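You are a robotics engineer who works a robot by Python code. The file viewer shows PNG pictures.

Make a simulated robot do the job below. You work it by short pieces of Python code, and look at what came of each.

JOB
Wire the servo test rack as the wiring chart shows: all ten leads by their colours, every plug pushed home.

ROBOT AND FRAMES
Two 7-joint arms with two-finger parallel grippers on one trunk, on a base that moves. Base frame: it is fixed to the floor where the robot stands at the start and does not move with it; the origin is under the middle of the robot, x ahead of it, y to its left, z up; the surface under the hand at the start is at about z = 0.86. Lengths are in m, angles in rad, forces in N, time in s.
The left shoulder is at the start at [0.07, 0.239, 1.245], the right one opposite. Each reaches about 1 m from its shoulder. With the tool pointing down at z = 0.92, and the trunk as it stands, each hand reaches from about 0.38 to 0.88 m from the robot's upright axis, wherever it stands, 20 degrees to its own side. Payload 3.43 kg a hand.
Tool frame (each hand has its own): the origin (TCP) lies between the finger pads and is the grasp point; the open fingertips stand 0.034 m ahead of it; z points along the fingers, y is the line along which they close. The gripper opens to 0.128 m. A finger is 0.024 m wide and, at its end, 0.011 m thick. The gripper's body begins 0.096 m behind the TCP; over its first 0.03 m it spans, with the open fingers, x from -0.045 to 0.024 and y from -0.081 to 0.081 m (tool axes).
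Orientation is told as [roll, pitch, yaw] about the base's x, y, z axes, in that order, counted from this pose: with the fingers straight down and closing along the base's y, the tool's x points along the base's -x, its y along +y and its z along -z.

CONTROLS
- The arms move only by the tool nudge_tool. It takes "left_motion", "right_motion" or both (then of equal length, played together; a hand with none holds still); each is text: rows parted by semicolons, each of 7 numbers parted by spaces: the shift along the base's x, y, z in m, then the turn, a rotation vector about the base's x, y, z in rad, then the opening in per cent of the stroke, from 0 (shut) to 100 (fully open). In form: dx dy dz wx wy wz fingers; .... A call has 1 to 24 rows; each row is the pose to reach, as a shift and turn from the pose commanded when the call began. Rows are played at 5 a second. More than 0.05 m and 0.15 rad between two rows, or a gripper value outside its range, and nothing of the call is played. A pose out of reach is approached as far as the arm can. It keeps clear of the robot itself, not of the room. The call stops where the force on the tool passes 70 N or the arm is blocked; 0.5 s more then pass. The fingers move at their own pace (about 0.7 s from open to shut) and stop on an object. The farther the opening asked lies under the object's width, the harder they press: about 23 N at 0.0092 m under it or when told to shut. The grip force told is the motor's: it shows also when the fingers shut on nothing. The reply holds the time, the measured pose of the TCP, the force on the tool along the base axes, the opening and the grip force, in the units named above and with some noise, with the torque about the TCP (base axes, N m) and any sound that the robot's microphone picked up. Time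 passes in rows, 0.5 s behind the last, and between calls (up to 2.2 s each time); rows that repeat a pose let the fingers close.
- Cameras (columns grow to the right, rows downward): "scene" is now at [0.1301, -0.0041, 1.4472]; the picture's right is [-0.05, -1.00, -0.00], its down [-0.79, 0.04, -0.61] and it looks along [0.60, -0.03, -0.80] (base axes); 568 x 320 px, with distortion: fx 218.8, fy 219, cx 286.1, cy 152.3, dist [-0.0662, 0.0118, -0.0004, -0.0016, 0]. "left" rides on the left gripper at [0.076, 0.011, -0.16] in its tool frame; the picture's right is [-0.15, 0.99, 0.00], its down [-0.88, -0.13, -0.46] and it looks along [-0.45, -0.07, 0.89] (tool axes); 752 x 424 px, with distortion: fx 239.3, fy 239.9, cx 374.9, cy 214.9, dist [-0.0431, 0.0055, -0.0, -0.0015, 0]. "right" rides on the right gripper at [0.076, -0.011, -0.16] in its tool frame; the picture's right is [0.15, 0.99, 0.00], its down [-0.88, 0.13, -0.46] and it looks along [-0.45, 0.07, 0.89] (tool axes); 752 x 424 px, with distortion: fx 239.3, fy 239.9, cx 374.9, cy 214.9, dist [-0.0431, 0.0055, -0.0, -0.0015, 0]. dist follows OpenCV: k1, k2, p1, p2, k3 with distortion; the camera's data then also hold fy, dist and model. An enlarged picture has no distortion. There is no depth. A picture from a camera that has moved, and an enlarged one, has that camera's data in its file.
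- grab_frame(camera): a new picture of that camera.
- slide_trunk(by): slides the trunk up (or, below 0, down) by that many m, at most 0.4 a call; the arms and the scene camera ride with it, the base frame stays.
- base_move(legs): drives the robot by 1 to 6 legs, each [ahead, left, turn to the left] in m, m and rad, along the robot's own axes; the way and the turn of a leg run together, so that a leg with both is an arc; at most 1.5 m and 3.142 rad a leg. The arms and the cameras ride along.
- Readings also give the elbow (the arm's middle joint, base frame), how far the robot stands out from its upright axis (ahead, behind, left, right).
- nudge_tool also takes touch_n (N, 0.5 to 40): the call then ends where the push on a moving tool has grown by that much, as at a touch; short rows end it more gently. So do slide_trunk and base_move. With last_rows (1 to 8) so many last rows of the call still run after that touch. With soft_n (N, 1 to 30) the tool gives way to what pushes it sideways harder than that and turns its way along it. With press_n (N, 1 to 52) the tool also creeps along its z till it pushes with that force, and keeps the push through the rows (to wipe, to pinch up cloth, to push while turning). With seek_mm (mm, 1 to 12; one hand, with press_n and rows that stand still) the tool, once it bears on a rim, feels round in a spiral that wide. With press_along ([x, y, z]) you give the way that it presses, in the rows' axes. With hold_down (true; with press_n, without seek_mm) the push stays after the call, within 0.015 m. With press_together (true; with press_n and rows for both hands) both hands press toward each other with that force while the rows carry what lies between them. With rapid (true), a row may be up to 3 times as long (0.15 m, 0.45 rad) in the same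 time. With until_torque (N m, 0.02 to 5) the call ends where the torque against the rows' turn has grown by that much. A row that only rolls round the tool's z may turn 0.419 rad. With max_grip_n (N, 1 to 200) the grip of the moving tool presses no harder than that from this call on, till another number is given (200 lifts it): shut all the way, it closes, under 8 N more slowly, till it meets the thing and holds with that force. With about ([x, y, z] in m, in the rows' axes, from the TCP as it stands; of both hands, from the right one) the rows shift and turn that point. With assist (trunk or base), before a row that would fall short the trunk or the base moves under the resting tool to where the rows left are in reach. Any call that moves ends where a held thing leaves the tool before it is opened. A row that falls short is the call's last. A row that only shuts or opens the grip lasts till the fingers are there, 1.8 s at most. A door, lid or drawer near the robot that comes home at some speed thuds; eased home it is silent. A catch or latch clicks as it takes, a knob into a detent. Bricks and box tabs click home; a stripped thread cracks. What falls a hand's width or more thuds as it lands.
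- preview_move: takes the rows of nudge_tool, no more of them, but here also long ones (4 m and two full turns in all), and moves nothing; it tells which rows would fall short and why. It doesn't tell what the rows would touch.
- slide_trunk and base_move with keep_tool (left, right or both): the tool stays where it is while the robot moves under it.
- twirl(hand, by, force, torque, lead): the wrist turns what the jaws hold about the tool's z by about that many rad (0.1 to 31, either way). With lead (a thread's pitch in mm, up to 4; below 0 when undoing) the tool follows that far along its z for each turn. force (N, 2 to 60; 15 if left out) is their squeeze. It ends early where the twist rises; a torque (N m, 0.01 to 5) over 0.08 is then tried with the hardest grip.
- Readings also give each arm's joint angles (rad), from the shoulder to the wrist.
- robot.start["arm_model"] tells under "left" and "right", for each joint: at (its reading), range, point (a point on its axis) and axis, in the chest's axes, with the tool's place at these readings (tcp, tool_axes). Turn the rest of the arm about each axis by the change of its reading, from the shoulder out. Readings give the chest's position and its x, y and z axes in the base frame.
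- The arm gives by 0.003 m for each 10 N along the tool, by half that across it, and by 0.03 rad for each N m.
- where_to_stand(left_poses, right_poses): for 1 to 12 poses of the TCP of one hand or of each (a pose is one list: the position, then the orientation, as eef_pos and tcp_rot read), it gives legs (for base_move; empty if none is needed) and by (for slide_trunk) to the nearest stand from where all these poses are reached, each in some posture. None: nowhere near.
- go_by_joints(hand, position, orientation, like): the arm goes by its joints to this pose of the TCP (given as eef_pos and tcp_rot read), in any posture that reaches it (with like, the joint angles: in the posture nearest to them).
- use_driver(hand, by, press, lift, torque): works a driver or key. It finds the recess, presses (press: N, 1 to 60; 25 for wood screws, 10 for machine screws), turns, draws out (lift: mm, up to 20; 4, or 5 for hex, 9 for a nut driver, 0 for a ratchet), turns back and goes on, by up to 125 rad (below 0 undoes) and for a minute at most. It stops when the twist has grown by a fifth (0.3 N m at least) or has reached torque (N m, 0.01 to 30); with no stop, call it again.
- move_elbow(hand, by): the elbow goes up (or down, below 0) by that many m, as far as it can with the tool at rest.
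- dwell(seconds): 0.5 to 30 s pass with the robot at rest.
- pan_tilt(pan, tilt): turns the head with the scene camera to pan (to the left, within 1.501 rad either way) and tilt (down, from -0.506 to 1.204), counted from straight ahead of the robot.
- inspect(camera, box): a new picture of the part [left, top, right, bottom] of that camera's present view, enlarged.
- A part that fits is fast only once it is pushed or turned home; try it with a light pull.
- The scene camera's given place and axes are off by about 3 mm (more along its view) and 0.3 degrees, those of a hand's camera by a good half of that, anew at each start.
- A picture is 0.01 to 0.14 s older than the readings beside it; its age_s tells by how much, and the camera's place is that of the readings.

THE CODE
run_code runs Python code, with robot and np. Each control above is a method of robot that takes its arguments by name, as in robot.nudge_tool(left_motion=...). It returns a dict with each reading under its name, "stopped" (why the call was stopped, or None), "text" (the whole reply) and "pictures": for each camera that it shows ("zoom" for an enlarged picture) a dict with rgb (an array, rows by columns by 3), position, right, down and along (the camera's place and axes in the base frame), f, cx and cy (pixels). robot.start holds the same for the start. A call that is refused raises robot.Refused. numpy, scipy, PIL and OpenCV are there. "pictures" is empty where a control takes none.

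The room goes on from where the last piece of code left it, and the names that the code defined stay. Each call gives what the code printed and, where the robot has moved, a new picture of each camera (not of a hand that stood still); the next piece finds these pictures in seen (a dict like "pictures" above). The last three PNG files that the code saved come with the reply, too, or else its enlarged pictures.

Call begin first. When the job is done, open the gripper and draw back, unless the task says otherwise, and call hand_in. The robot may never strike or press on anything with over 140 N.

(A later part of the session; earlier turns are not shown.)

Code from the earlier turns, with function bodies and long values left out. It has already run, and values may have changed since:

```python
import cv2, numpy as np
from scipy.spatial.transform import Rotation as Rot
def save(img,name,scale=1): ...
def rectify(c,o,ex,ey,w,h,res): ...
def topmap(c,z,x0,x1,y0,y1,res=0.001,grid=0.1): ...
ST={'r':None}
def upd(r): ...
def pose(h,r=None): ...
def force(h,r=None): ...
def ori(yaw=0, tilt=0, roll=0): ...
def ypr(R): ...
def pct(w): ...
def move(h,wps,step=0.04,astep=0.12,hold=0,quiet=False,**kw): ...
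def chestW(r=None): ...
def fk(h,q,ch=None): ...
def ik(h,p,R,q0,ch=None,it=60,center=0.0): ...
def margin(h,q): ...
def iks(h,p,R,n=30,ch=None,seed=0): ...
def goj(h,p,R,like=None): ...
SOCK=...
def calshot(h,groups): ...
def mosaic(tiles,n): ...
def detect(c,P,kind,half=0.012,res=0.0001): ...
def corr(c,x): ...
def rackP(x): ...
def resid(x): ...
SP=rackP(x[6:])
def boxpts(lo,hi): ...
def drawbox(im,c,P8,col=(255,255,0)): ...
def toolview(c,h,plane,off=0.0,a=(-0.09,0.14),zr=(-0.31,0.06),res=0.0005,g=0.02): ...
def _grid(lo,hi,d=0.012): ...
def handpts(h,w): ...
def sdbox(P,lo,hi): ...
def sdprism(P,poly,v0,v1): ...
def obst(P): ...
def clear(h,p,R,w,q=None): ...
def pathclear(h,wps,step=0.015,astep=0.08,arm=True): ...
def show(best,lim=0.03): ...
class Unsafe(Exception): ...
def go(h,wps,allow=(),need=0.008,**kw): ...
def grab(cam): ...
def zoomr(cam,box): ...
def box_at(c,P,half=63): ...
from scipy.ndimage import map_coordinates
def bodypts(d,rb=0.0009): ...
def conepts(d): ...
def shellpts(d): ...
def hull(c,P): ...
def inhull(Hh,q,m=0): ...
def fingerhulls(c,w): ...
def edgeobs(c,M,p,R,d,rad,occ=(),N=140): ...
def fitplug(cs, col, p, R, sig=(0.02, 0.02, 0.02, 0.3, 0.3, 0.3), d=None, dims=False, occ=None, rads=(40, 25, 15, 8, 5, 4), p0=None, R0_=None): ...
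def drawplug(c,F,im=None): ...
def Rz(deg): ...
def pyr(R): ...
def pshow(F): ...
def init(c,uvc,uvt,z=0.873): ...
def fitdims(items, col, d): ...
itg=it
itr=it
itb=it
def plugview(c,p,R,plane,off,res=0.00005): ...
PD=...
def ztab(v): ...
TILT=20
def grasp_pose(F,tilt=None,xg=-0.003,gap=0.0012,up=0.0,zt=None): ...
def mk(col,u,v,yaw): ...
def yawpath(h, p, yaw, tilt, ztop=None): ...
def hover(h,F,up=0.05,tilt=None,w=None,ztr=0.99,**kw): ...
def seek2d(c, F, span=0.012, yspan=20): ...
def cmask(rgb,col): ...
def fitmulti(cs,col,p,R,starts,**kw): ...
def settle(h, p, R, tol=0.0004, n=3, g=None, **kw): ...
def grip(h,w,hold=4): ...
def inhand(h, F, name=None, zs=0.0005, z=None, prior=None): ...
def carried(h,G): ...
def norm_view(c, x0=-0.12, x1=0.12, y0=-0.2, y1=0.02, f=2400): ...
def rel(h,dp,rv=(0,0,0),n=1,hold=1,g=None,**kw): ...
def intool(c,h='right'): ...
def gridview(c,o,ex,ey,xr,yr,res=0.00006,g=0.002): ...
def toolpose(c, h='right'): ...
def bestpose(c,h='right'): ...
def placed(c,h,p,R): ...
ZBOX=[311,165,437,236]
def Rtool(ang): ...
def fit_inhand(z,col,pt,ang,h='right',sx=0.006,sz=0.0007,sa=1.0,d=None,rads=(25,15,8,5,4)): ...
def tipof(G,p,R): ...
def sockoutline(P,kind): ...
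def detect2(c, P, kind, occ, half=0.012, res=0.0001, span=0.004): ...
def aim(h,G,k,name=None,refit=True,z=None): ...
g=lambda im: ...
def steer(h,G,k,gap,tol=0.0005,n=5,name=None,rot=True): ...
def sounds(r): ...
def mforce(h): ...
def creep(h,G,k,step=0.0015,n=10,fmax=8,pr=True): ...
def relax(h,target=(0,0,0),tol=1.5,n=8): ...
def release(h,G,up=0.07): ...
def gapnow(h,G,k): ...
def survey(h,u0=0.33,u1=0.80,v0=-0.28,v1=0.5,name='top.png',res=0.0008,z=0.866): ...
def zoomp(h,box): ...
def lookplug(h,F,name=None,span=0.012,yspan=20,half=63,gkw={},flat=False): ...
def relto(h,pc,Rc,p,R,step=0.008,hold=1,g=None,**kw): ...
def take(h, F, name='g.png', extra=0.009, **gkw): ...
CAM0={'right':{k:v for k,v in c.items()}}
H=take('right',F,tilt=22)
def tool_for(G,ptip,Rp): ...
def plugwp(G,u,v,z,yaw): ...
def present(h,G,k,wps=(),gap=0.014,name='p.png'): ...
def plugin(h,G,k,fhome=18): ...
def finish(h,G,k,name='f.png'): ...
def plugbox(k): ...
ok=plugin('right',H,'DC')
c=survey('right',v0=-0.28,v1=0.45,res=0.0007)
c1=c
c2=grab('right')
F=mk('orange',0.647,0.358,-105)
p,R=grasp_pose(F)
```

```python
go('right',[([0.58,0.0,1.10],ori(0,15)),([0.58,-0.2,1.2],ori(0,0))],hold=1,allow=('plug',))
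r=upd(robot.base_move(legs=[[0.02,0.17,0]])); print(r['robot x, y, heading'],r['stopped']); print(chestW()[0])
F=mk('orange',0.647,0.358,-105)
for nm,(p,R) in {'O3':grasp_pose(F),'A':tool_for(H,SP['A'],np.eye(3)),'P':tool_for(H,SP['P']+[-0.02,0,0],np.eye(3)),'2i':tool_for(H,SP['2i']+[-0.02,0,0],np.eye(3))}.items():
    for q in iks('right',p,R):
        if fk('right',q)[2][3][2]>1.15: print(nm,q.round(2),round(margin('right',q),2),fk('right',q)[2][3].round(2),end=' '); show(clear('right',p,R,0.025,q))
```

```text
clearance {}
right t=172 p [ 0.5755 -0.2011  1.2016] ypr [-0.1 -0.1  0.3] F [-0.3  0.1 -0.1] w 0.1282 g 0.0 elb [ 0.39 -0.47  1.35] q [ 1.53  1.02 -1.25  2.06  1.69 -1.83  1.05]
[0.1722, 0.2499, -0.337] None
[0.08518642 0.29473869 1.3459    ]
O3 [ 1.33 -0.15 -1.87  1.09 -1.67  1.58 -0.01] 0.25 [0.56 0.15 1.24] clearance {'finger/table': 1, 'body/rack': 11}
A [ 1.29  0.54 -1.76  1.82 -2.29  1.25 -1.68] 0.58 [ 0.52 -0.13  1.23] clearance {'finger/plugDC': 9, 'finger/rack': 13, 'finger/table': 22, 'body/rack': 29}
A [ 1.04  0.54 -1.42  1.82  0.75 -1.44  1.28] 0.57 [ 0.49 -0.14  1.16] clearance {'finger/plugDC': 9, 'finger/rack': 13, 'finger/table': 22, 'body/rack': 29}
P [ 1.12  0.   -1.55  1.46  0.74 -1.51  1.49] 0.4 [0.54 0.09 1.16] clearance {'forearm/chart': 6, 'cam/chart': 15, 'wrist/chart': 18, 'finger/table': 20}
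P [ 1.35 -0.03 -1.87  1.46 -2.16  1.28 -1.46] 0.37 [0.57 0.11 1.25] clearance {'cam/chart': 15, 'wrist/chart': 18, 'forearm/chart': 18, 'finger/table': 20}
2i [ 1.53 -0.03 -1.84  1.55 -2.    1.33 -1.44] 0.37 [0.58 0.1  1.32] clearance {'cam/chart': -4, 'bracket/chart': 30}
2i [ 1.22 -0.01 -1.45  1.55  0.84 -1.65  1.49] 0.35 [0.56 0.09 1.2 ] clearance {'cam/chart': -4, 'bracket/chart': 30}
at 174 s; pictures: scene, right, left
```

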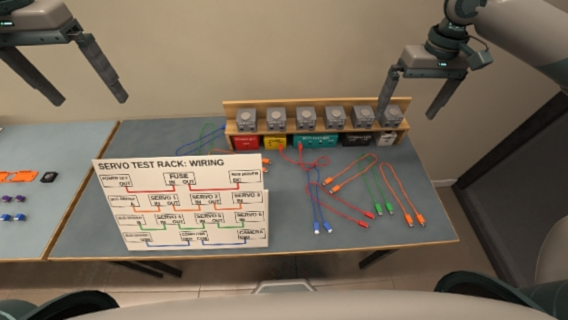

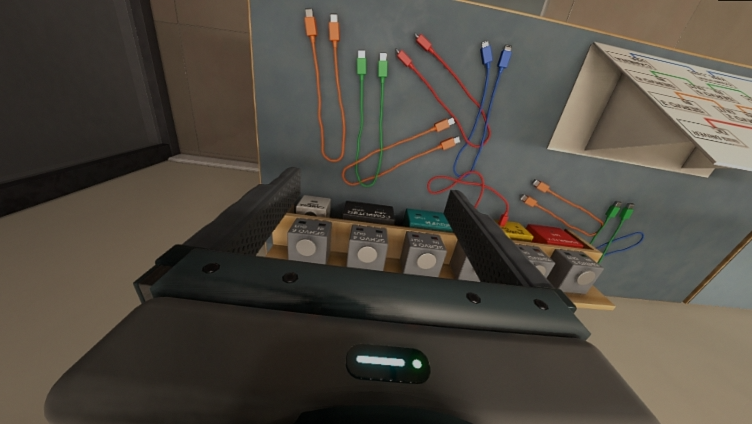

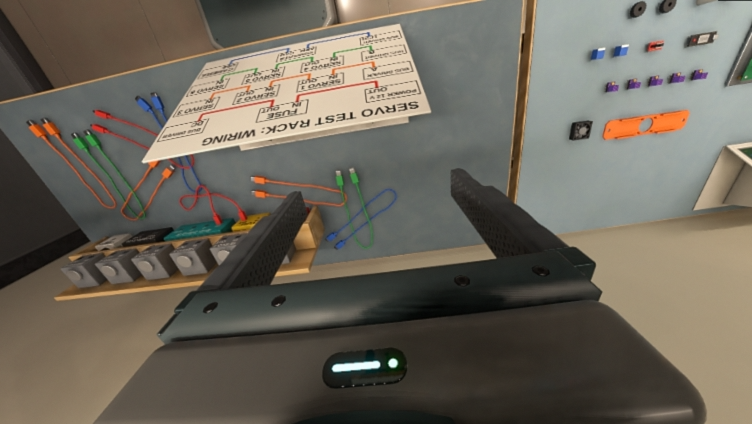

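```python
src13='''
def flip(h,p=None):
    p=np.array([0.60,chestW()[0][1]-0.33,1.24]) if p is None else np.array(p)
    y=ypr(pose(h)[1])[0]; go(h,yawpath(h,p,0,0),hold=1,quiet=True)
    q=np.array(ST['r'][h+'_joint angles']); q2=q.copy(); s=1 if q[5]<0 else -1
    q2[4]-=s*np.pi; q2[5]*=-1; q2[6]-=s*np.pi
    q2,e=ik(h,p,ori(0,0),q2); print('target',q2.round(2),e)
    return goj(h,p,ori(0,0),like=q2)
def yawpath(h,p,yaw,tilt):
    p0,R0c=pose(h); y0,t0,_=ypr(R0c); q=ST['r'][h+'_joint angles']
    # yaw at which joint 7 would be at zero
    mid=y0+np.degrees(q[6])*(1 if h=='right' else -1); y1=(yaw-mid+180)%360-180+mid
    n=max(1,int(np.ceil(abs(y1-y0)/40)))
    return [(p0+(np.asarray(p)-p0)*i/n,ori(y0+(y1-y0)*i/n,t0+(tilt-t0)*i/n)) for i in range(1,n+1)]
'''
open('lib13.py','w').write(src13); exec(src13)
r=flip('right')
```

```text
target [ 1.59  1.01 -1.22  2.   -1.4   1.9  -2.11] 2.5119354152348535e-05
right t=182 p [ 0.5998 -0.0359  1.2397] ypr [-0.2 -0.3  0. ] F [ 0.1 -0.6 -0.5] w 0.1282 g 0.0 elb [ 0.4  -0.29  1.37] q [ 1.61  1.02 -1.25  2.01 -1.39  1.88 -2.1 ]
at 182 s; pictures: scene, right
```

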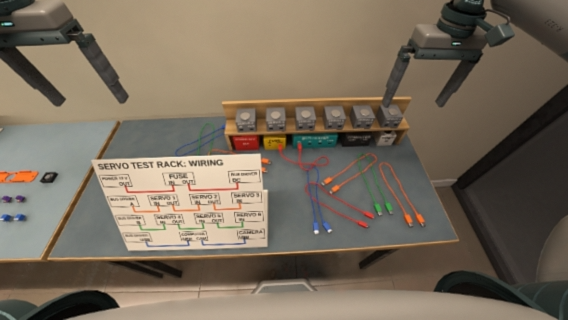

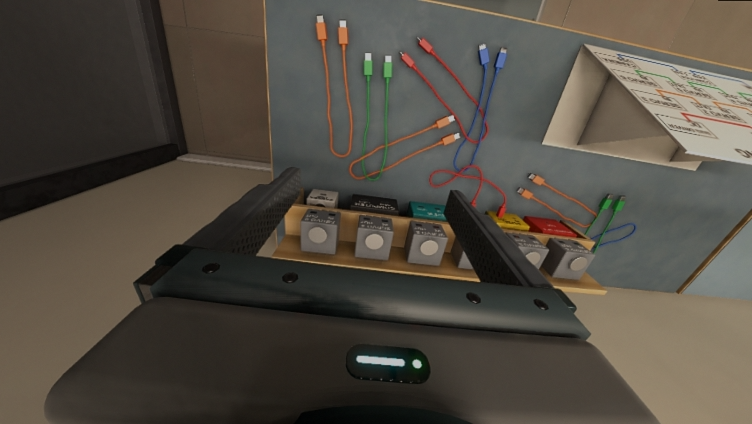

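```python
src14='''
def anchor(h,groups):
    p,R=pose(h); c=placed(CAM0[h],h,p,R); out=[]
    for g in groups:
        z=zoomp(h,box_at(c,np.mean([SP[k] for k in g],0)))
        for k in g:
            Q,s=detect2(z,SP[k],SOCK[k][2],fingerhulls(z,ST['r'][h+'_gripper_width']),half=0.02,span=0.011); out.append((k,((Q-SP[k])[1:]*1000).round(1).tolist(),round(s,2)))
    print(out); return out
'''
open('lib14.py','w').write(src14); exec(src14)
go('right',[([0.62,0.1,1.12],ori(0,10)),([0.66,0.15,1.03],ori(0,25))],hold=1)
anchor('right',[['A','B'],['1i','1o'],['P'],['ARM','CAM']])
F=mk('orange',0.647,0.358,-105)
p,R=grasp_pose(F,up=0.05)
go('right',[([0.62,0.2,1.06],ori(-30,10),pct(0.028)),([0.63,0.25,1.06],ori(-70,10)),([0.64,0.33,1.05],ori(-100,15)),(p+[-0.005,0,0.05],R),(p,R)],hold=1,allow=('table',))
F=lookplug('right',F,'p.png')
```

```text
clearance {}
right t=184 p [0.6591 0.1535 1.0302] ypr [ 0.1 25.  -0.1] F [-0.  -0.5 -0.5] w 0.1282 g 0.1 elb [ 0.5  -0.18  1.26] q [ 1.33  0.66 -1.56  2.16 -2.24  1.53 -1.62]
[('A', [0.1, -0.4], 0.86), ('B', [0.2, -0.3], 0.86), ('1i', [0.3, -0.1], 0.79), ('1o', [0.4, -0.1], 0.78), ('P', [-0.2, -1.2], 1.06), ('ARM', [-0.0, 0.2], 0.94), ('CAM', [0.1, 0.4], 0.94)]
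every row is in reach
clearance {'body/rack': 14}
right t=189 p [0.6546 0.3701 0.9477] ypr [-104.9   20.5    0. ] F [-0.2  0.2 -0.5] w 0.0279 g 0.2 elb [0.56 0.14 1.26] q [ 1.39 -0.12 -1.79  1.18 -1.66  1.67  0.03]
orange p [0.6457 0.3596 0.8666] yaw/up/roll [-108.9    6.1   -2.8] n 126 inl 119 rms 0.54
at 189 s; pictures: scene, right, p.png
```

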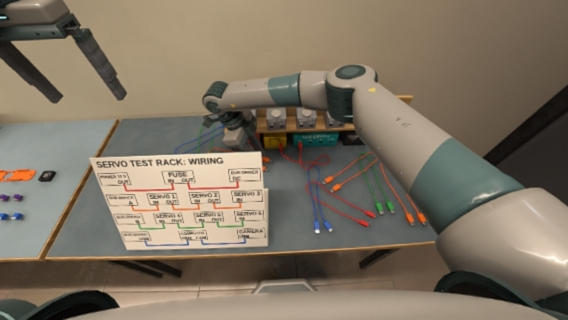

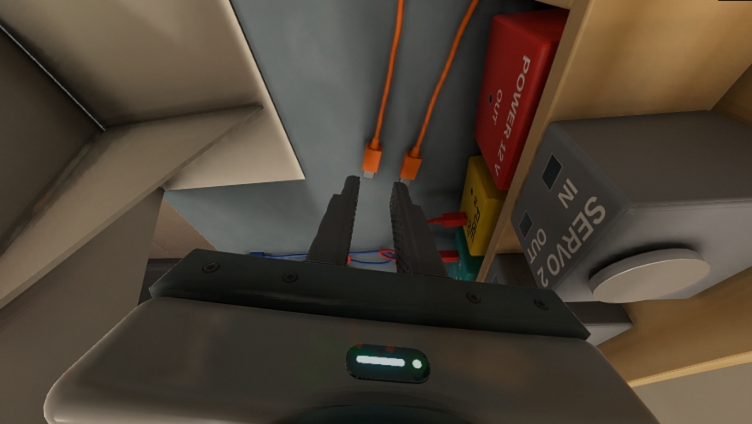

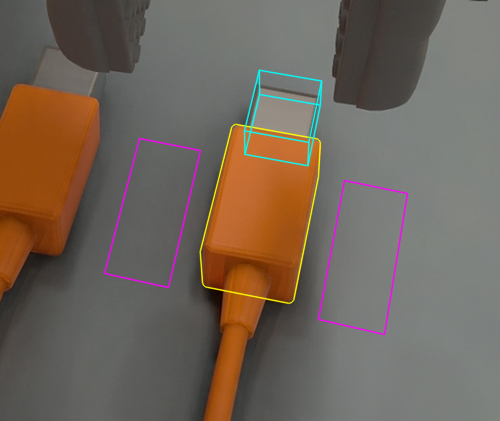

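```python
src15='''
_GC={}
def _smooth(c):
    k=id(c['rgb'])
    if k not in _GC or _GC[k][0] is not c['rgb']:
        if len(_GC)>20: _GC.clear()
        _GC[k]=(c['rgb'],np.sqrt(cv2.GaussianBlur(c['rgb'].astype(np.float32),(0,0),0.9)+4))
    return _GC[k][1]
_edge0=edgeobs if '_edge0' not in globals() else _edge0
def edgeobs(c,M,p,R,d,rad,occ=(),N=140):
    X,q,n=_edge0(c,M,p,R,d,max(rad,7),occ,N)
    if len(X)==0: return X,q,n
    I=_smooth(c); o=np.arange(-7,4.01,0.5); S=q[:,None,:]+n[:,None,:]*o[None,:,None]; t=np.stack([-n[:,1],n[:,0]],1)
    V=sum(np.stack([map_coordinates(I[...,k],[S[...,1]+a*t[:,1:2],S[...,0]+a*t[:,0:1]],order=1,mode='nearest') for k in range(3)],-1) for a in (-1.5,0,1.5))
    g=np.linalg.norm(V[:,2:]-V[:,:-2],axis=2)*np.exp(-(o[1:-1]/8)**2); j=np.clip(g.argmax(1),1,g.shape[1]-2); i=np.arange(len(X))
    den=g[i,j-1]-2*g[i,j]+g[i,j+1]; off=o[1:-1][j]+0.5*np.clip(0.5*(g[i,j-1]-g[i,j+1])/np.where(np.abs(den)<1e-6,-1e-6,den),-1,1)
    return X,q+n*off[:,None],n
def shellpts(d):
    x0=d[0]/2; l,w,h=d[3:6]
    if abs(w-h)<1e-4:
        t=np.linspace(0,2*np.pi,16,endpoint=False); C=np.stack([0*t,np.cos(t),np.sin(t)],1)
        return np.vstack([C*w/2+[x0,0,0],C*w/2+[x0+l-0.0015,0,0],C*(w/2-0.001)+[x0+l,0,0]])
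    ch=0.0016 if h>0.006 else 0.001; C=np.array([[0,a,b] for a in (-1,1) for b in (-1,1)])
    return np.vstack([C*[0,w/2,h/2]+[x0,0,0],C*[0,w/2,h/2]+[x0+l-0.0018,0,0],C*[0,w/2-ch*0.7,h/2-ch]+[x0+l,0,0]])
def drawplug(c,F,im=None):
    im=c['rgb'].copy() if im is None else im
    if im.mean()<90: im=(255*(im/255.)**0.7).astype(np.uint8)
    d=F['d']; T=lambda P:P@F['R'].T+F['p']
    for P,col in ((bodypts(d),(255,255,0)),(shellpts(d),(0,255,255))): cv2.polylines(im,[np.round(hull(c,T(P))*8).astype(np.int32)],True,col,1,cv2.LINE_AA,3)
    return im
'''
open('lib15.py','w').write(src15); exec(src15)
dg,_=fitdims(itg,'green',PD['sv']); dr,_=fitdims(itr,'red',PD['dc']); db,_=fitdims(itb,'blue',PD['usb'])
z=F['cam']; ims=[]
for sg in [(0.01,0.01,0.0004,0.01,0.01,0.3),(0.01,0.01,0.0015,0.5,0.3,0.3)]:
    G=fitplug([z],'orange',F['p'],Rz(-108),d=dg,sig=sg,rads=(15,10,6,4)); pshow(G); ims.append(drawplug(z,G)[::-1,::-1][40:360,280:500])
save(np.hstack(ims+[np.stack([cmask(z['rgb'],'orange')[::-1,::-1][40:360,280:500]*255]*3,-1).astype(np.uint8)]),'a.png',2)
```

```text
green [0.02553 0.01565 0.01238] 0.4149399288971671 [(array([ 0.4794, -0.0651,  0.8679]), np.float64(-172.7)), (array([ 0.4776, -0.0273,  0.8676]), np.float64(-172.4)), (array([ 0.4794, -0.0653,  0.8674]), np.float64(-172.9)), (array([ 0.4779, -0.0276,  0.8674]), np.float64(-172.7)), (array([ 0.4793, -0.0652,  0.867 ]), np.float64(-172.9)), (array([ 0.4776, -0.0274,  0.8673]), np.float64(-172.9))]
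red [0.02543 0.01166 0.01151] 0.3485664164939417 [(array([0.4557, 0.0075, 0.867 ]), np.float64(-122.6)), (array([0.4275, 0.0358, 0.8669]), np.float64(-119.1)), (array([0.4559, 0.0075, 0.867 ]), np.float64(-123.1)), (array([0.4276, 0.0361, 0.8669]), np.float64(-119.5)), (array([0.456 , 0.0076, 0.8671]), np.float64(-122.6)), (array([0.4277, 0.0359, 0.867 ]), np.float64(-119.3))]
blue [0.02562 0.01575 0.00968] 0.5402581924190676 [(array([0.4247, 0.1473, 0.8654]), np.float64(-158.1)), (array([0.4001, 0.1827, 0.8648]), np.float64(-157.2)), (array([0.425 , 0.1472, 0.8657]), np.float64(-160.4)), (array([0.4004, 0.1827, 0.8651]), np.float64(-156.5)), (array([0.4237, 0.1467, 0.8654]), np.float64(-159.9)), (array([0.3995, 0.1819, 0.8655]), np.float64(-156.4))]
orange p [0.6456 0.3596 0.8667] yaw/up/roll [-108.7    0.1   -0.4] n 127 inl 119 rms 0.56
orange p [0.6457 0.36   0.8671] yaw/up/roll [-108.5    2.7   -1.7] n 127 inl 127 rms 0.36
at 189 s; pictures: a.png
```

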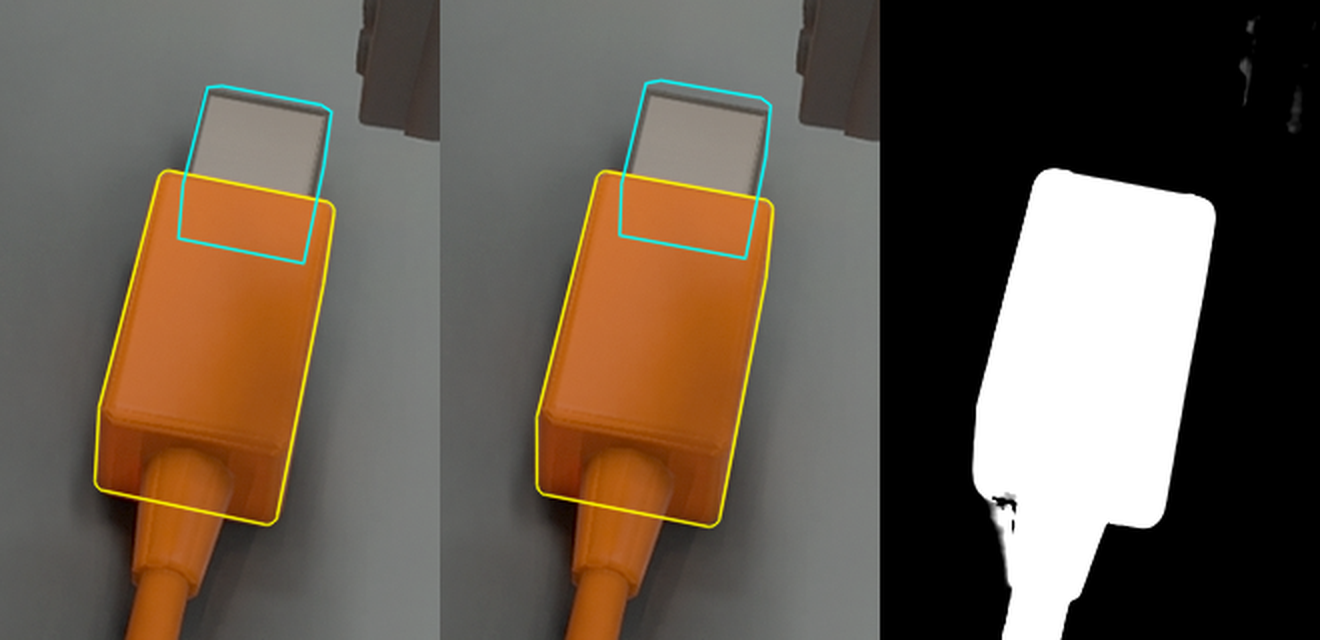

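```python
src16='''
PD={'sv':[0.0256,0.0157,0.0126,0.013,0.0115,0.008],'usb':[0.0256,0.0157,0.0097,0.0092,0.012,0.0046],'dc':[0.0255,0.0117,0.0117,0.0092,0.0055,0.0055]}
def grasp_pose(F,tilt=None,xg=-0.003,gap=0.0012,up=0.0,zt=None,dyaw=0):
    tilt=TILT if tilt is None else tilt
    yaw=pyr(F['R'])[0]; R=ori(yaw+dyaw,tilt); dirv=Rz(yaw)[:,0]
    tip=F['p']+dirv*xg; tip[2]=(ztab(F['p'][1]) if zt is None else zt)+gap+0.012*abs(np.sin(np.radians(tilt)))
    return tip-R[:,2]*0.0345+np.array([0,0,up]),R
def take(h,F,name='g.png',extra=0.009,flat=True,**gkw):
    p,R=grasp_pose(F,**gkw); w=F['d'][1]+extra
    b=clear(h,p,R,w); b.update({k:min(v,b[k]) for k,v in clear(h,p+[0,0,0.014],R,w).items()}); show(b,0.015)
    bad={k:d for k,d in b.items() if d<(0.0005 if k[0]=='finger' and k[1].startswith('plug') else 0.006) and k!=('finger','table')}
    if bad: raise Unsafe(str(bad))
    relto(h,*F['cam']['tcp'],p+[0,0,0.014],R,step=0.012,g=pct(w))
    F2=lookplug(h,F,span=0,gkw=gkw,flat=flat)
    if np.linalg.norm(F2['p']-F['p'])>0.004 or F2['inl']<40: raise Unsafe('second look disagrees')
    F2['R']=Rot.from_matrix([F2['R'],F['R']]).mean().as_matrix()
    p,R=grasp_pose(F2,**gkw); relto(h,*F2['cam']['tcp'],p,R,step=0.004,hold=2,touch_n=5)
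    f0=force(h); move(h,[(None,None,0)],hold=4,quiet=True); r=ST['r']
    z=zoomr(h,ZBOX); pb,Rb=bestpose(z,h); Fp=F2['p'].copy(); up=pyr(F2['R'])[1]
    if flat: Fp[2]=ztab(Fp[1])+F['d'][2]/2; up=0
    print('F at table',f0.round(1),'width',r[h+'_gripper_width'],'grip',r[h+'_grasp_force'],'tip off aim mm',((pb-p)*1000).round(1))
    G=fit_inhand(z,F['col'],Rb.T@(Fp-pb),ypr(Rb)[1]-up,h,sz=0.0005,sa=0.3)
    if name: save(drawplug(intool(z,h),dict(G,p=G['pt'],R=G['Rt']))[::-1,::-1][:,176:576],name)
    return G
'''
open('lib16.py','w').write(src16); exec(src16)
F=lookplug('right',mk('orange',0.6456,0.3596,-108.7),span=0,flat=True)
H=take('right',F,dyaw=4)
```

```text
orange p [0.6455 0.3591 0.8658] yaw/up/roll [-108.8    0.1   -0.4] n 127 inl 120 rms 0.56
clearance {'finger/table': 1, 'body/rack': 12}
orange p [0.6445 0.3596 0.866 ] yaw/up/roll [-108.7    0.    -0.4] n 127 inl 127 rms 0.43
F at table [ 0.4  1.1 -0.1] width 0.0151 grip 23.1 tip off aim mm [ 0.9  0.6 -1.1]
in hand mm [-4.8  0.  33.8] ang 19.7 shift [0.4 0.1] nf/nr 53 27 rms 0.47
at 193 s; pictures: scene, right, g.png
```

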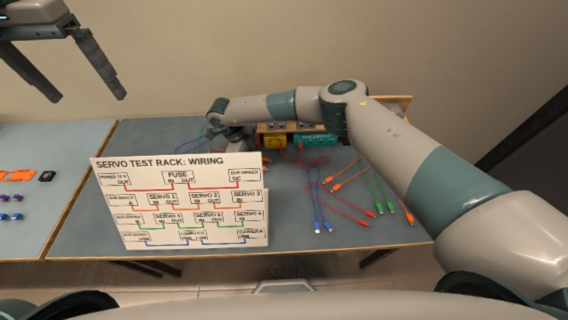

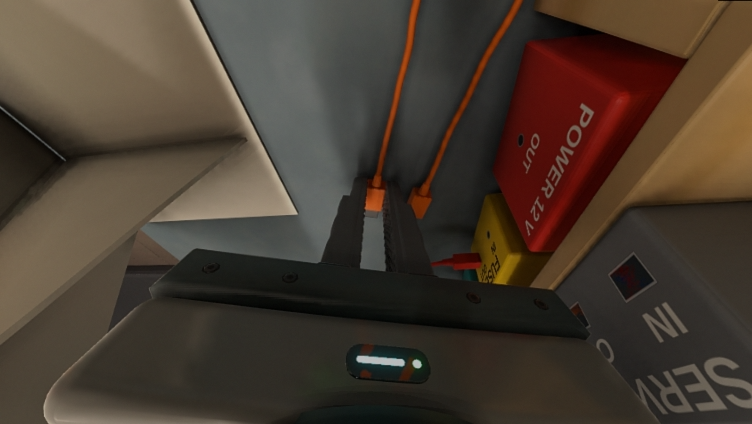

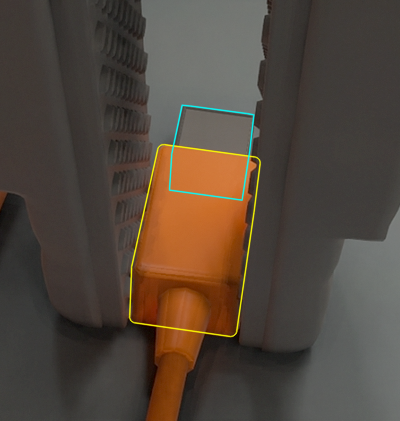

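```python
present('right',H,'A',[(0.642,0.355,0.89,-105),(0.625,0.30,0.925,-95),(0.60,0.22,0.93,-75),(0.615,0.17,0.93,-35),(0.67,0.172,0.92,0)])
```

```text
clearance {'cam/chart': -10, 'bracket/chart': 12, 'finger/table': 12, 'finger/plugDC': 14, 'body/rack': 15, 'wrist/chart': 20, 'body/chart': 21, 'forearm/chart': 23, 'flange/chart': 26}
Traceback (most recent call last):
  File "code53", line 2, in <module>
    present('right',H,'A',[(0.642,0.355,0.89,-105),(0.625,0.30,0.925,-95),(0.60,0.22,0.93,-75),(0.615,0.17,0.93,-35),(0.67,0.172,0.92,0)])
    ~~~~~~~^^^^^^^^^^^^^^^^^^^^^^^^^^^^^^^^^^^^^^^^^^^^^^^^^^^^^^^^^^^^^^^^^^^^^^^^^^^^^^^^^^^^^^^^^^^^^^^^^^^^^^^^^^^^^^^^^^^^^^^^^^^^^^^
Unsafe: {('cam', 'chart'): -0.009856906725549324}
at 193 s; pictures: none, as the robot has not moved
```

```python
present('right',H,'A',[(0.642,0.355,0.89,-105),(0.63,0.30,0.925,-100),(0.62,0.15,0.93,-92),(0.63,0.14,0.93,-60),(0.645,0.15,0.93,-30),(0.675,0.17,0.92,0)])
```

```text
clearance {'finger/table': 12, 'finger/plugDC': 14, 'body/rack': 15}
right t=201 p [0.6906 0.1736 0.9198] ypr [-0.2 19.8 -0.1] F [-0.9  0.8  0.3] w 0.0151 g 23.8 elb [ 0.55 -0.11  1.31] q [ 1.54  0.47 -2.1   1.88 -2.18  1.06 -1.47]
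in hand mm [-4.7  0.  33.7] ang 19.6 shift [-0.1  0.1] nf/nr 53 28 rms 0.49
A gap 13.6  dv 0.4  dz 0.6 mm score 0.71 sock-model [-0.5  2.4] plug ypr [-0.1  0.  -0. ] F [-0.9  0.8  0.3]
A gap 5.5  dv 0.3  dz -1.3 mm score 0.39 sock-model [0.8 1.7] plug ypr [-0.1 -0.  -0. ] F [-0.2 -1.1 -0.7]
A gap 4.8  dv -0.6  dz -0.9 mm score 0.36 sock-model [0.6 0.3] plug ypr [-0.1  0.  -0. ] F [ 0.7 -0.4 -0.5]
A gap 4.3  dv 0.0  dz 0.3 mm score 0.40 sock-model [-0.4  1. ] plug ypr [-0.1  0.   0. ] F [ 0.6 -0.4 -0.4]
at 203 s; pictures: scene, right, p.png
```

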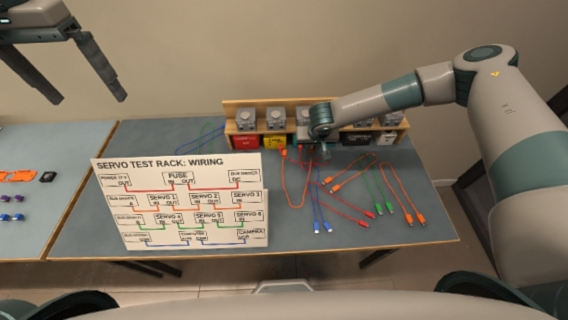

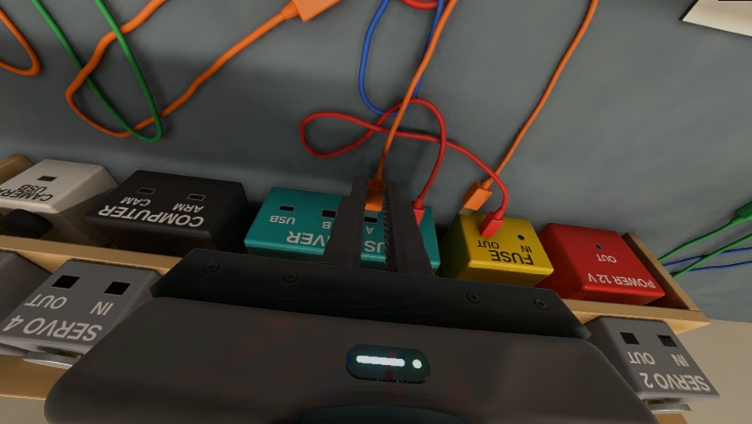

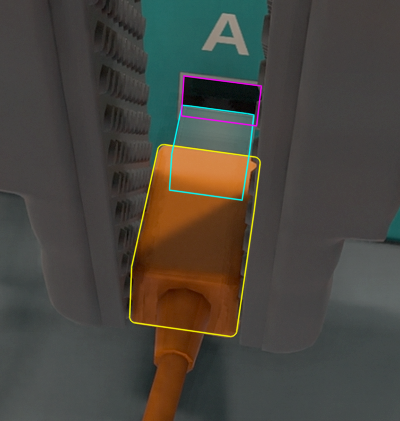

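```python
ok=plugin('right',H,'A')
if ok: finish('right',H,'A')
```

```text
gap:F  2.6:0,0,-1 | 1.8:1,0,1 | 0.7:-0,1,-0 | -2.7:-1,-1,1 | -3.7:-4,-1,1 | -6.4:-3,-2,1 | -7.5:-6,-0,1 | -7.7:-6,-1,1
gap:F  -8.6:-9,-0,2 | -8.8:-11,-0,1 | -11.9:-8,-1,1 | -13.0:-12,-2,4 | -13.0:-16,-1,6 | -13.1:-23,-1,7
gap:F  -13.0:2,2,2 | -13.0:5,1,1
gap:F  -13.0:1,-0,2 | -12.9:-4,-1,3 | -12.9:-10,-1,5 | -13.3:-14,-1,7
relaxed [-0.7  0.1  1.9]
right t=230 p [0.6958 0.1747 0.9834] ypr [-0.  19.8  0.1] F [0.1 0.  0.2] w 0.023 g 0.1 elb [ 0.55 -0.12  1.36] q [ 1.66  0.49 -2.07  1.94 -2.06  1.11 -1.51]
orange p [0.7329 0.1755 0.8882] yaw/up/roll [-0.1  1.8 -2.6] n 127 inl 123 rms 0.46
at 230 s; pictures: scene, right, f.png
```

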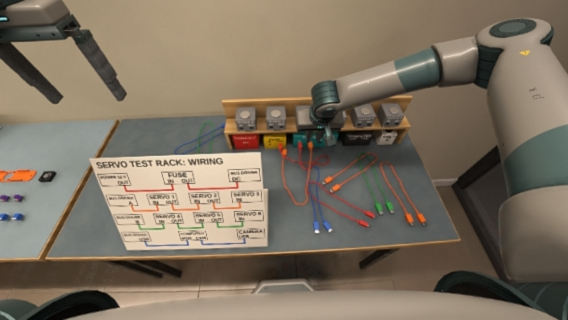

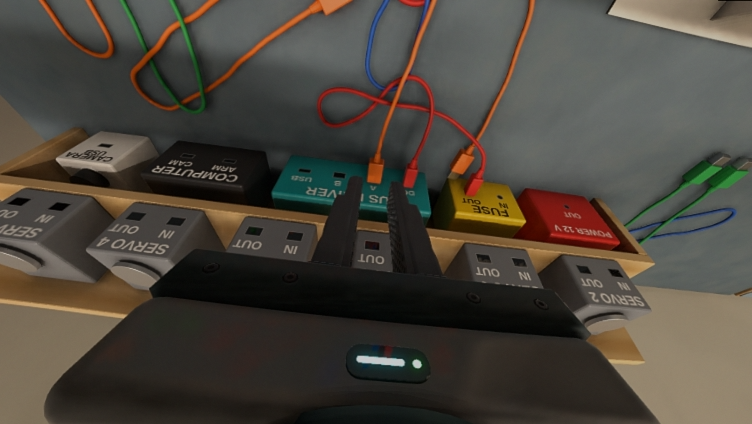

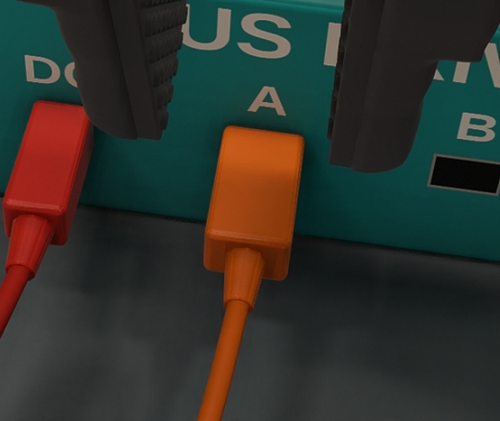

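```python
go('right',[([0.67,0.2,1.03],ori(0,10),100),([0.68,0.26,1.04],ori(0,0))],hold=1,allow=('plug',))
c=survey('right',u0=0.4,v0=0.0,v1=0.5,res=0.0005)
```

```text
clearance {}
right t=232 p [0.6774 0.2617 1.0437] ypr [-0.1 -0.2 -0.1] F [ 0.6 -0.1 -0.2] w 0.1279 g 0.1 elb [ 0.57 -0.04  1.38] q [ 1.7   0.31 -1.92  1.68 -1.48  1.26 -1.8 ]
at 232 s; pictures: scene, right, top.png
```

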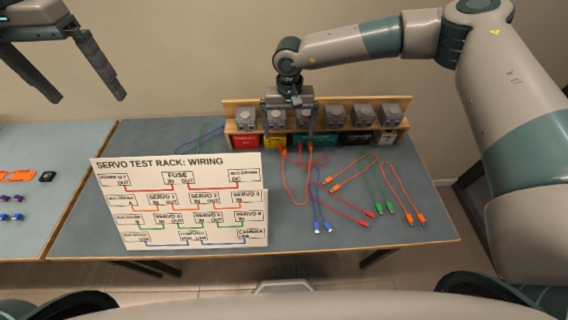

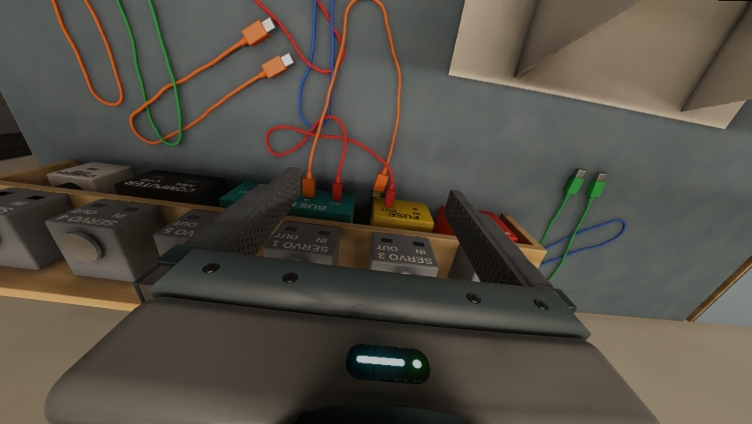

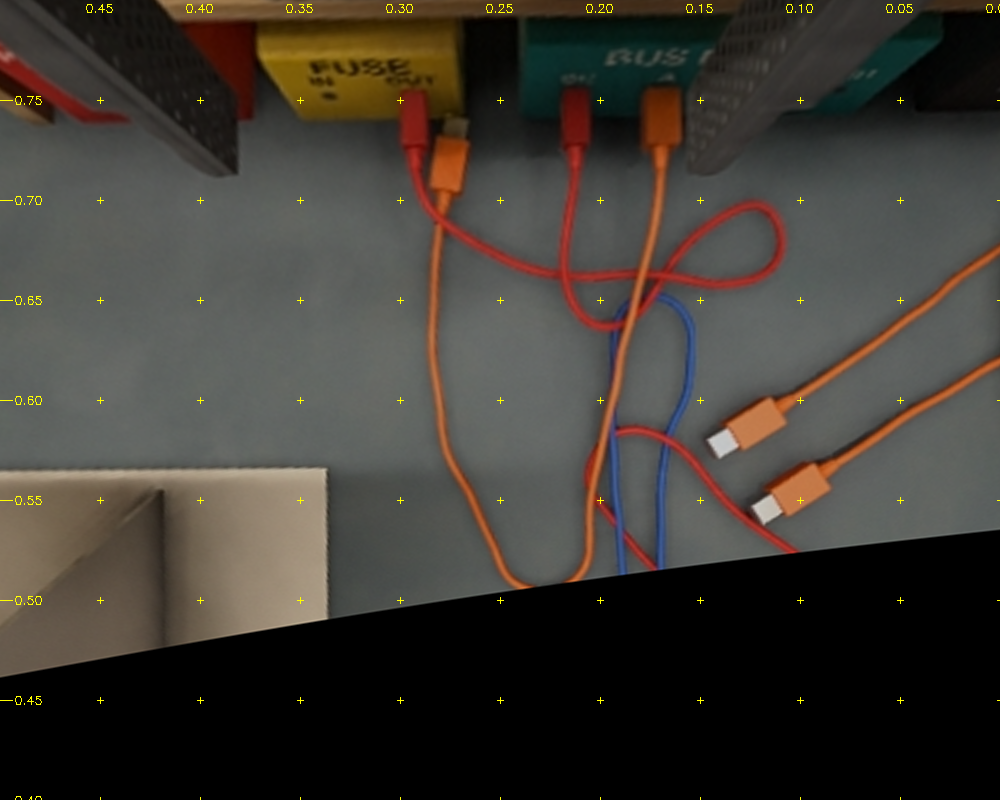

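```python
src17='''
def findcable(c,col,P,yaw,half=0.012,along=0.012):
    M=dict(c); M['rgb']=cmask(c['rgb'],col); res=0.0002; R=Rz(yaw); n=int(half/res); m=int(along/res)
    im=rectify(M,np.asarray(P)-R[:,0]*m*res-R[:,1]*n*res,R[:,1],R[:,0],2*n+1,2*m+1,res); im=np.clip(im,0,1)
    w=im.sum(1); ok=(w*res>0.002)&(w*res<0.007); y=(im@(np.arange(2*n+1)-n))[ok]/w[ok]*res; x=(np.arange(2*m+1)-m)[ok]*res
    a,b=np.polyfit(x,y,1); print('cable off %.1f mm, turn %.1f, rows %d/%d, width %.1f'%(b*1000,np.degrees(np.arctan(a)),ok.sum(),len(ok),np.median(w[ok])*res*1000))
    return np.asarray(P)+R[:,1]*b,yaw+np.degrees(np.arctan(a))
def pinchpose(P,yaw,tilt,gap=0.0006):
    R=ori(yaw,tilt); tip=np.array([P[0],P[1],ztab(P[1])+gap+0.012*abs(np.sin(np.radians(tilt)))])+Rz(yaw)[:,0]*0.012*np.sign(tilt)*min(1,abs(tilt)/10)*0.7
    return tip-R[:,2]*0.0345,R
def pinch(h,col,P,yaw,tilt=0,w=0.016,turn=True):
    P=np.array([P[0],P[1],ztab(P[1])+0.002]); p,R=pose(h)
    z=zoomp(h,box_at(placed(CAM0[h],h,p,R),P)); P,y2=findcable(z,col,P,yaw)
    if turn: yaw=y2
    p,R=pinchpose(P,yaw,tilt); relto(h,*z['tcp'],p+[0,0,0.008],R,step=0.01,g=pct(w))
    rel(h,[0,0,-0.011],n=8,hold=1,touch_n=2.5); print('F',force(h).round(1),'tip above table %.1f'%((pose(h)[0][2]-p[2]+0.0006)*1000))
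    f=force(h)[2]
    if f>1.5: rel(h,[0,0,0.0005+0.0003*f],hold=1)
    move(h,[(None,None,0)],hold=4)
'''
open('lib17.py','w').write(src17); exec(src17)
p,R=pinchpose([0.65,0.283],0,0)
go('right',[(p+[0,0,0.04],R,pct(0.016))],hold=1,allow=('table','plug'))
pinch('right','orange',[0.65,0.283],0)
```

```text
clearance {}
right t=233 p [0.6506 0.2818 0.9349] ypr [-0.2  0.2  0.2] F [-0.2  1.1 -0.7] w 0.0159 g 0.1 elb [ 0.58 -0.02  1.32] q [ 1.57  0.24 -2.01  1.67 -1.63  1.12 -1.69]
cable off 0.1 mm, turn -3.0, rows 121/121, width 4.4
STOPPED stopped in row 7 (right hand): the force on the tool changed by as much as was asked; the commanded pose now lies on the row's line, as far along as the tool got
F [ 0.1 -0.1  0. ] tip above table 0.4
right t=238 p [0.6497 0.283  0.8948] ypr [-2.8 -0.2 -0.1] F [-0.1 -0.4 -0.2] w 0.003 g 23.2 elb [ 0.57 -0.01  1.29] q [ 1.5   0.22 -2.04  1.61 -1.67  1.09 -1.66]
at 238 s; pictures: scene, right, 366_zoom.png
```

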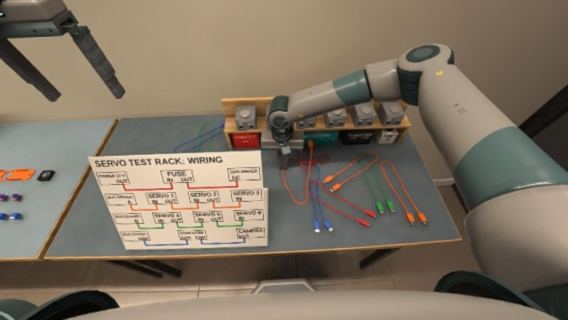

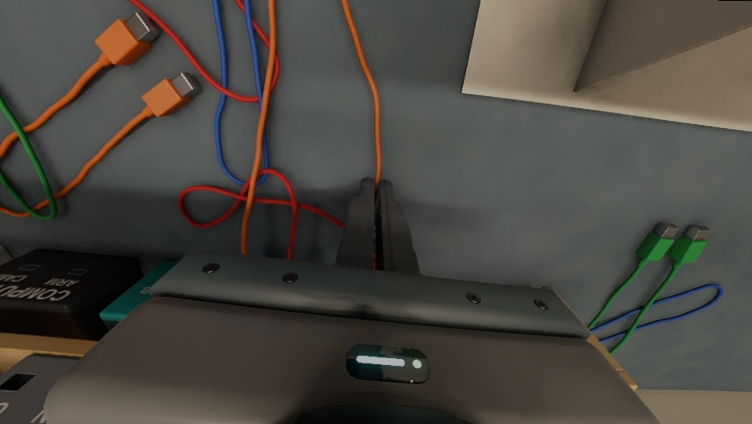

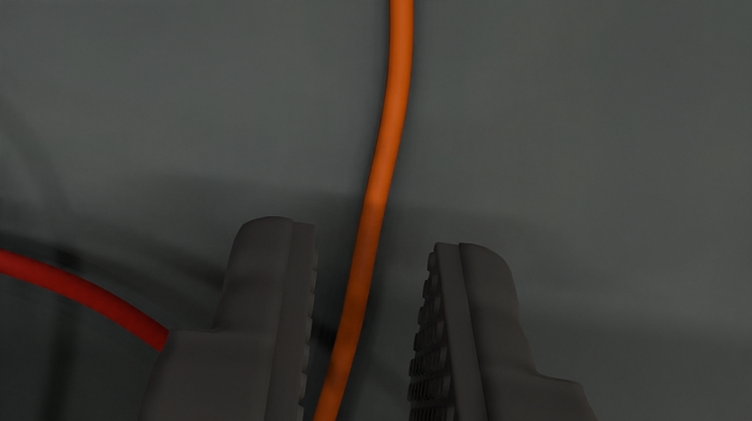

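```python
p,R=pose('right')
go('right',[(p+[0,0,0.003],R),(p+[-0.04,-0.003,0.003],R),(p+[-0.08,-0.015,0.003],R)],step=0.008,hold=1,allow=('table','plug'))
move('right',[(None,None,pct(0.016))],hold=3,quiet=True)
p,R=pose('right')
go('right',[(p+[0,0,0.04],R),([0.63,0.262,0.96],ori(0,18),pct(0.028))],hold=1,allow=('table','plug'))
c=survey('right',u0=0.45,v0=0.05,v1=0.45,res=0.0005)
```

```text
clearance {'finger/table': 3}
right t=241 p [0.5705 0.2683 0.8976] ypr [-2.8 -0.1 -0.1] F [-0.3  0.1 -0.1] w 0.003 g 22.9 elb [ 0.57 -0.03  1.29] q [ 1.51  0.28 -2.07  1.89 -1.81  1.11 -1.4 ]
clearance {'finger/table': 16}
right t=244 p [0.6291 0.2595 0.9585] ypr [ 0.1 17.9  0.1] F [-0.8 -0.6  0.3] w 0.0279 g 0.1 elb [ 0.57 -0.04  1.34] q [ 1.62  0.3  -2.08  2.   -2.08  1.18 -1.26]
at 245 s; pictures: scene, right, top.png
```

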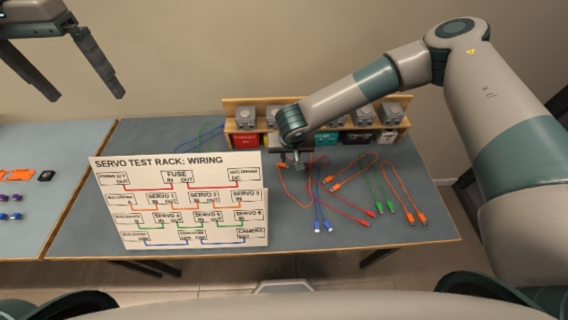

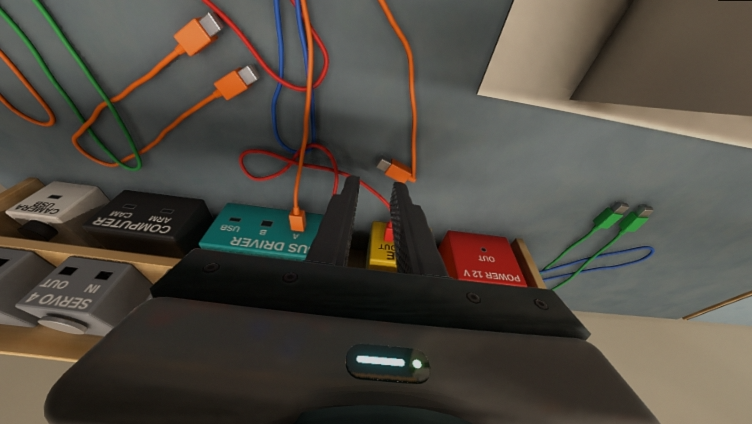

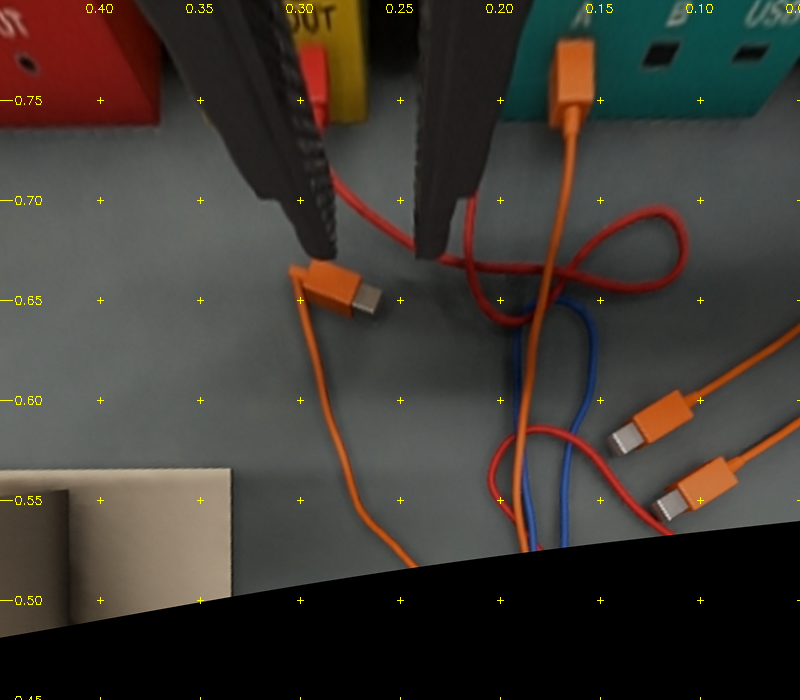

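```python
go('right',[([0.66,0.285,0.98],ori(-20,10),pct(0.05))],hold=1,allow=('table','plug'))
F=lookplug('right',mk('orange',0.655,0.283,-108),'p.png',flat=True)
save(F['cam']['rgb'][::-1,::-1],'raw.png')
```

```text
clearance {'cam/chart': 9}
right t=246 p [0.6605 0.2855 0.9809] ypr [-20.2  10.1  -0.2] F [-1.5  0.5  0.1] w 0.05 g 0.1 elb [ 0.58 -0.01  1.35] q [ 1.63  0.22 -1.98  1.77 -1.78  1.24 -1.18]
orange p [0.6556 0.2845 0.8661] yaw/up/roll [-112.    -0.    -0.1] n 118 inl 118 rms 0.31
at 246 s; pictures: scene, right, p.png, raw.png
```

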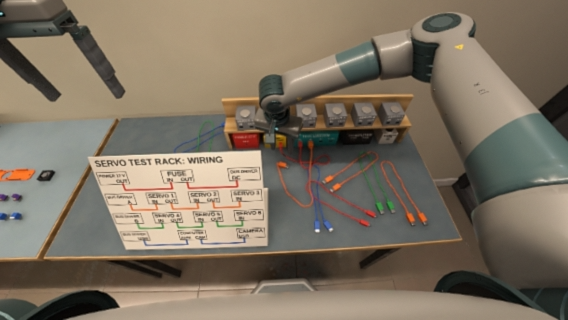

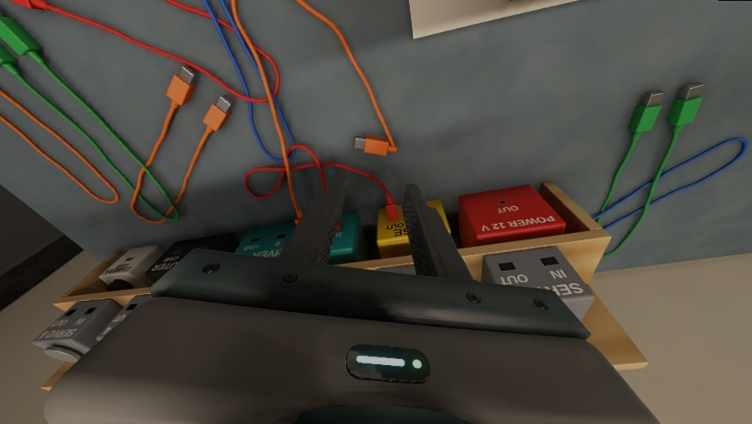

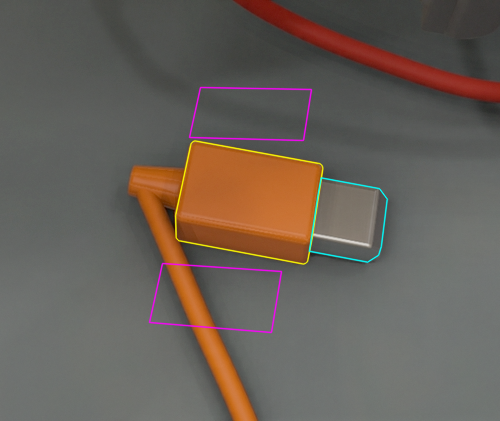

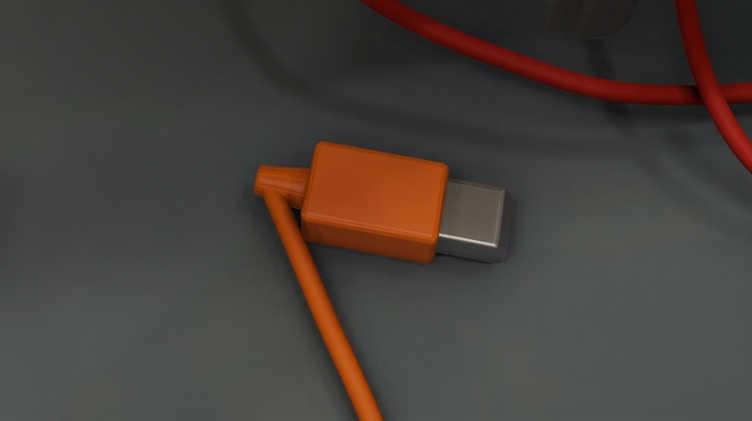

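```python
p,R=grasp_pose(F,tilt=0,xg=0.012,up=0.04)
go('right',[([0.66,0.27,0.98],ori(-60,0),pct(0.026)),(p+[-0.005,0,0.02],R),(p,R)],hold=1,allow=('table','plug'))
F=lookplug('right',F,'p.png',flat=True,gkw=dict(tilt=0,xg=0.012))
H=take('right',F,tilt=0,xg=0.012,gap=0.002,extra=0.008)
```

```text
clearance {'cam/chart': 10}
right t=250 p [0.6521 0.2735 0.936 ] ypr [-112.2    0.4    0.3] F [ 0.3 -0.1  0.6] w 0.026 g 0.1 elb [ 0.57 -0.03  1.29] q [ 1.5   0.28 -1.92  1.68 -1.69  1.22  0.25]
orange p [0.6551 0.2844 0.8662] yaw/up/roll [-113.    -0.    -0.5] n 120 inl 108 rms 0.65
clearance {'finger/table': 2}
orange p [0.6544 0.2833 0.8664] yaw/up/roll [-113.    -0.    -0.5] n 118 inl 111 rms 0.66
F at table [0.1 0.1 0.4] width 0.015 grip 23.0 tip off aim mm [-0.3  2.3 -1.8]
in hand mm [12.1  0.  28.4] ang 0.1 shift [-2. -0.] nf/nr 53 0 rms 0.30
at 253 s; pictures: scene, right, p.png, g.png
```

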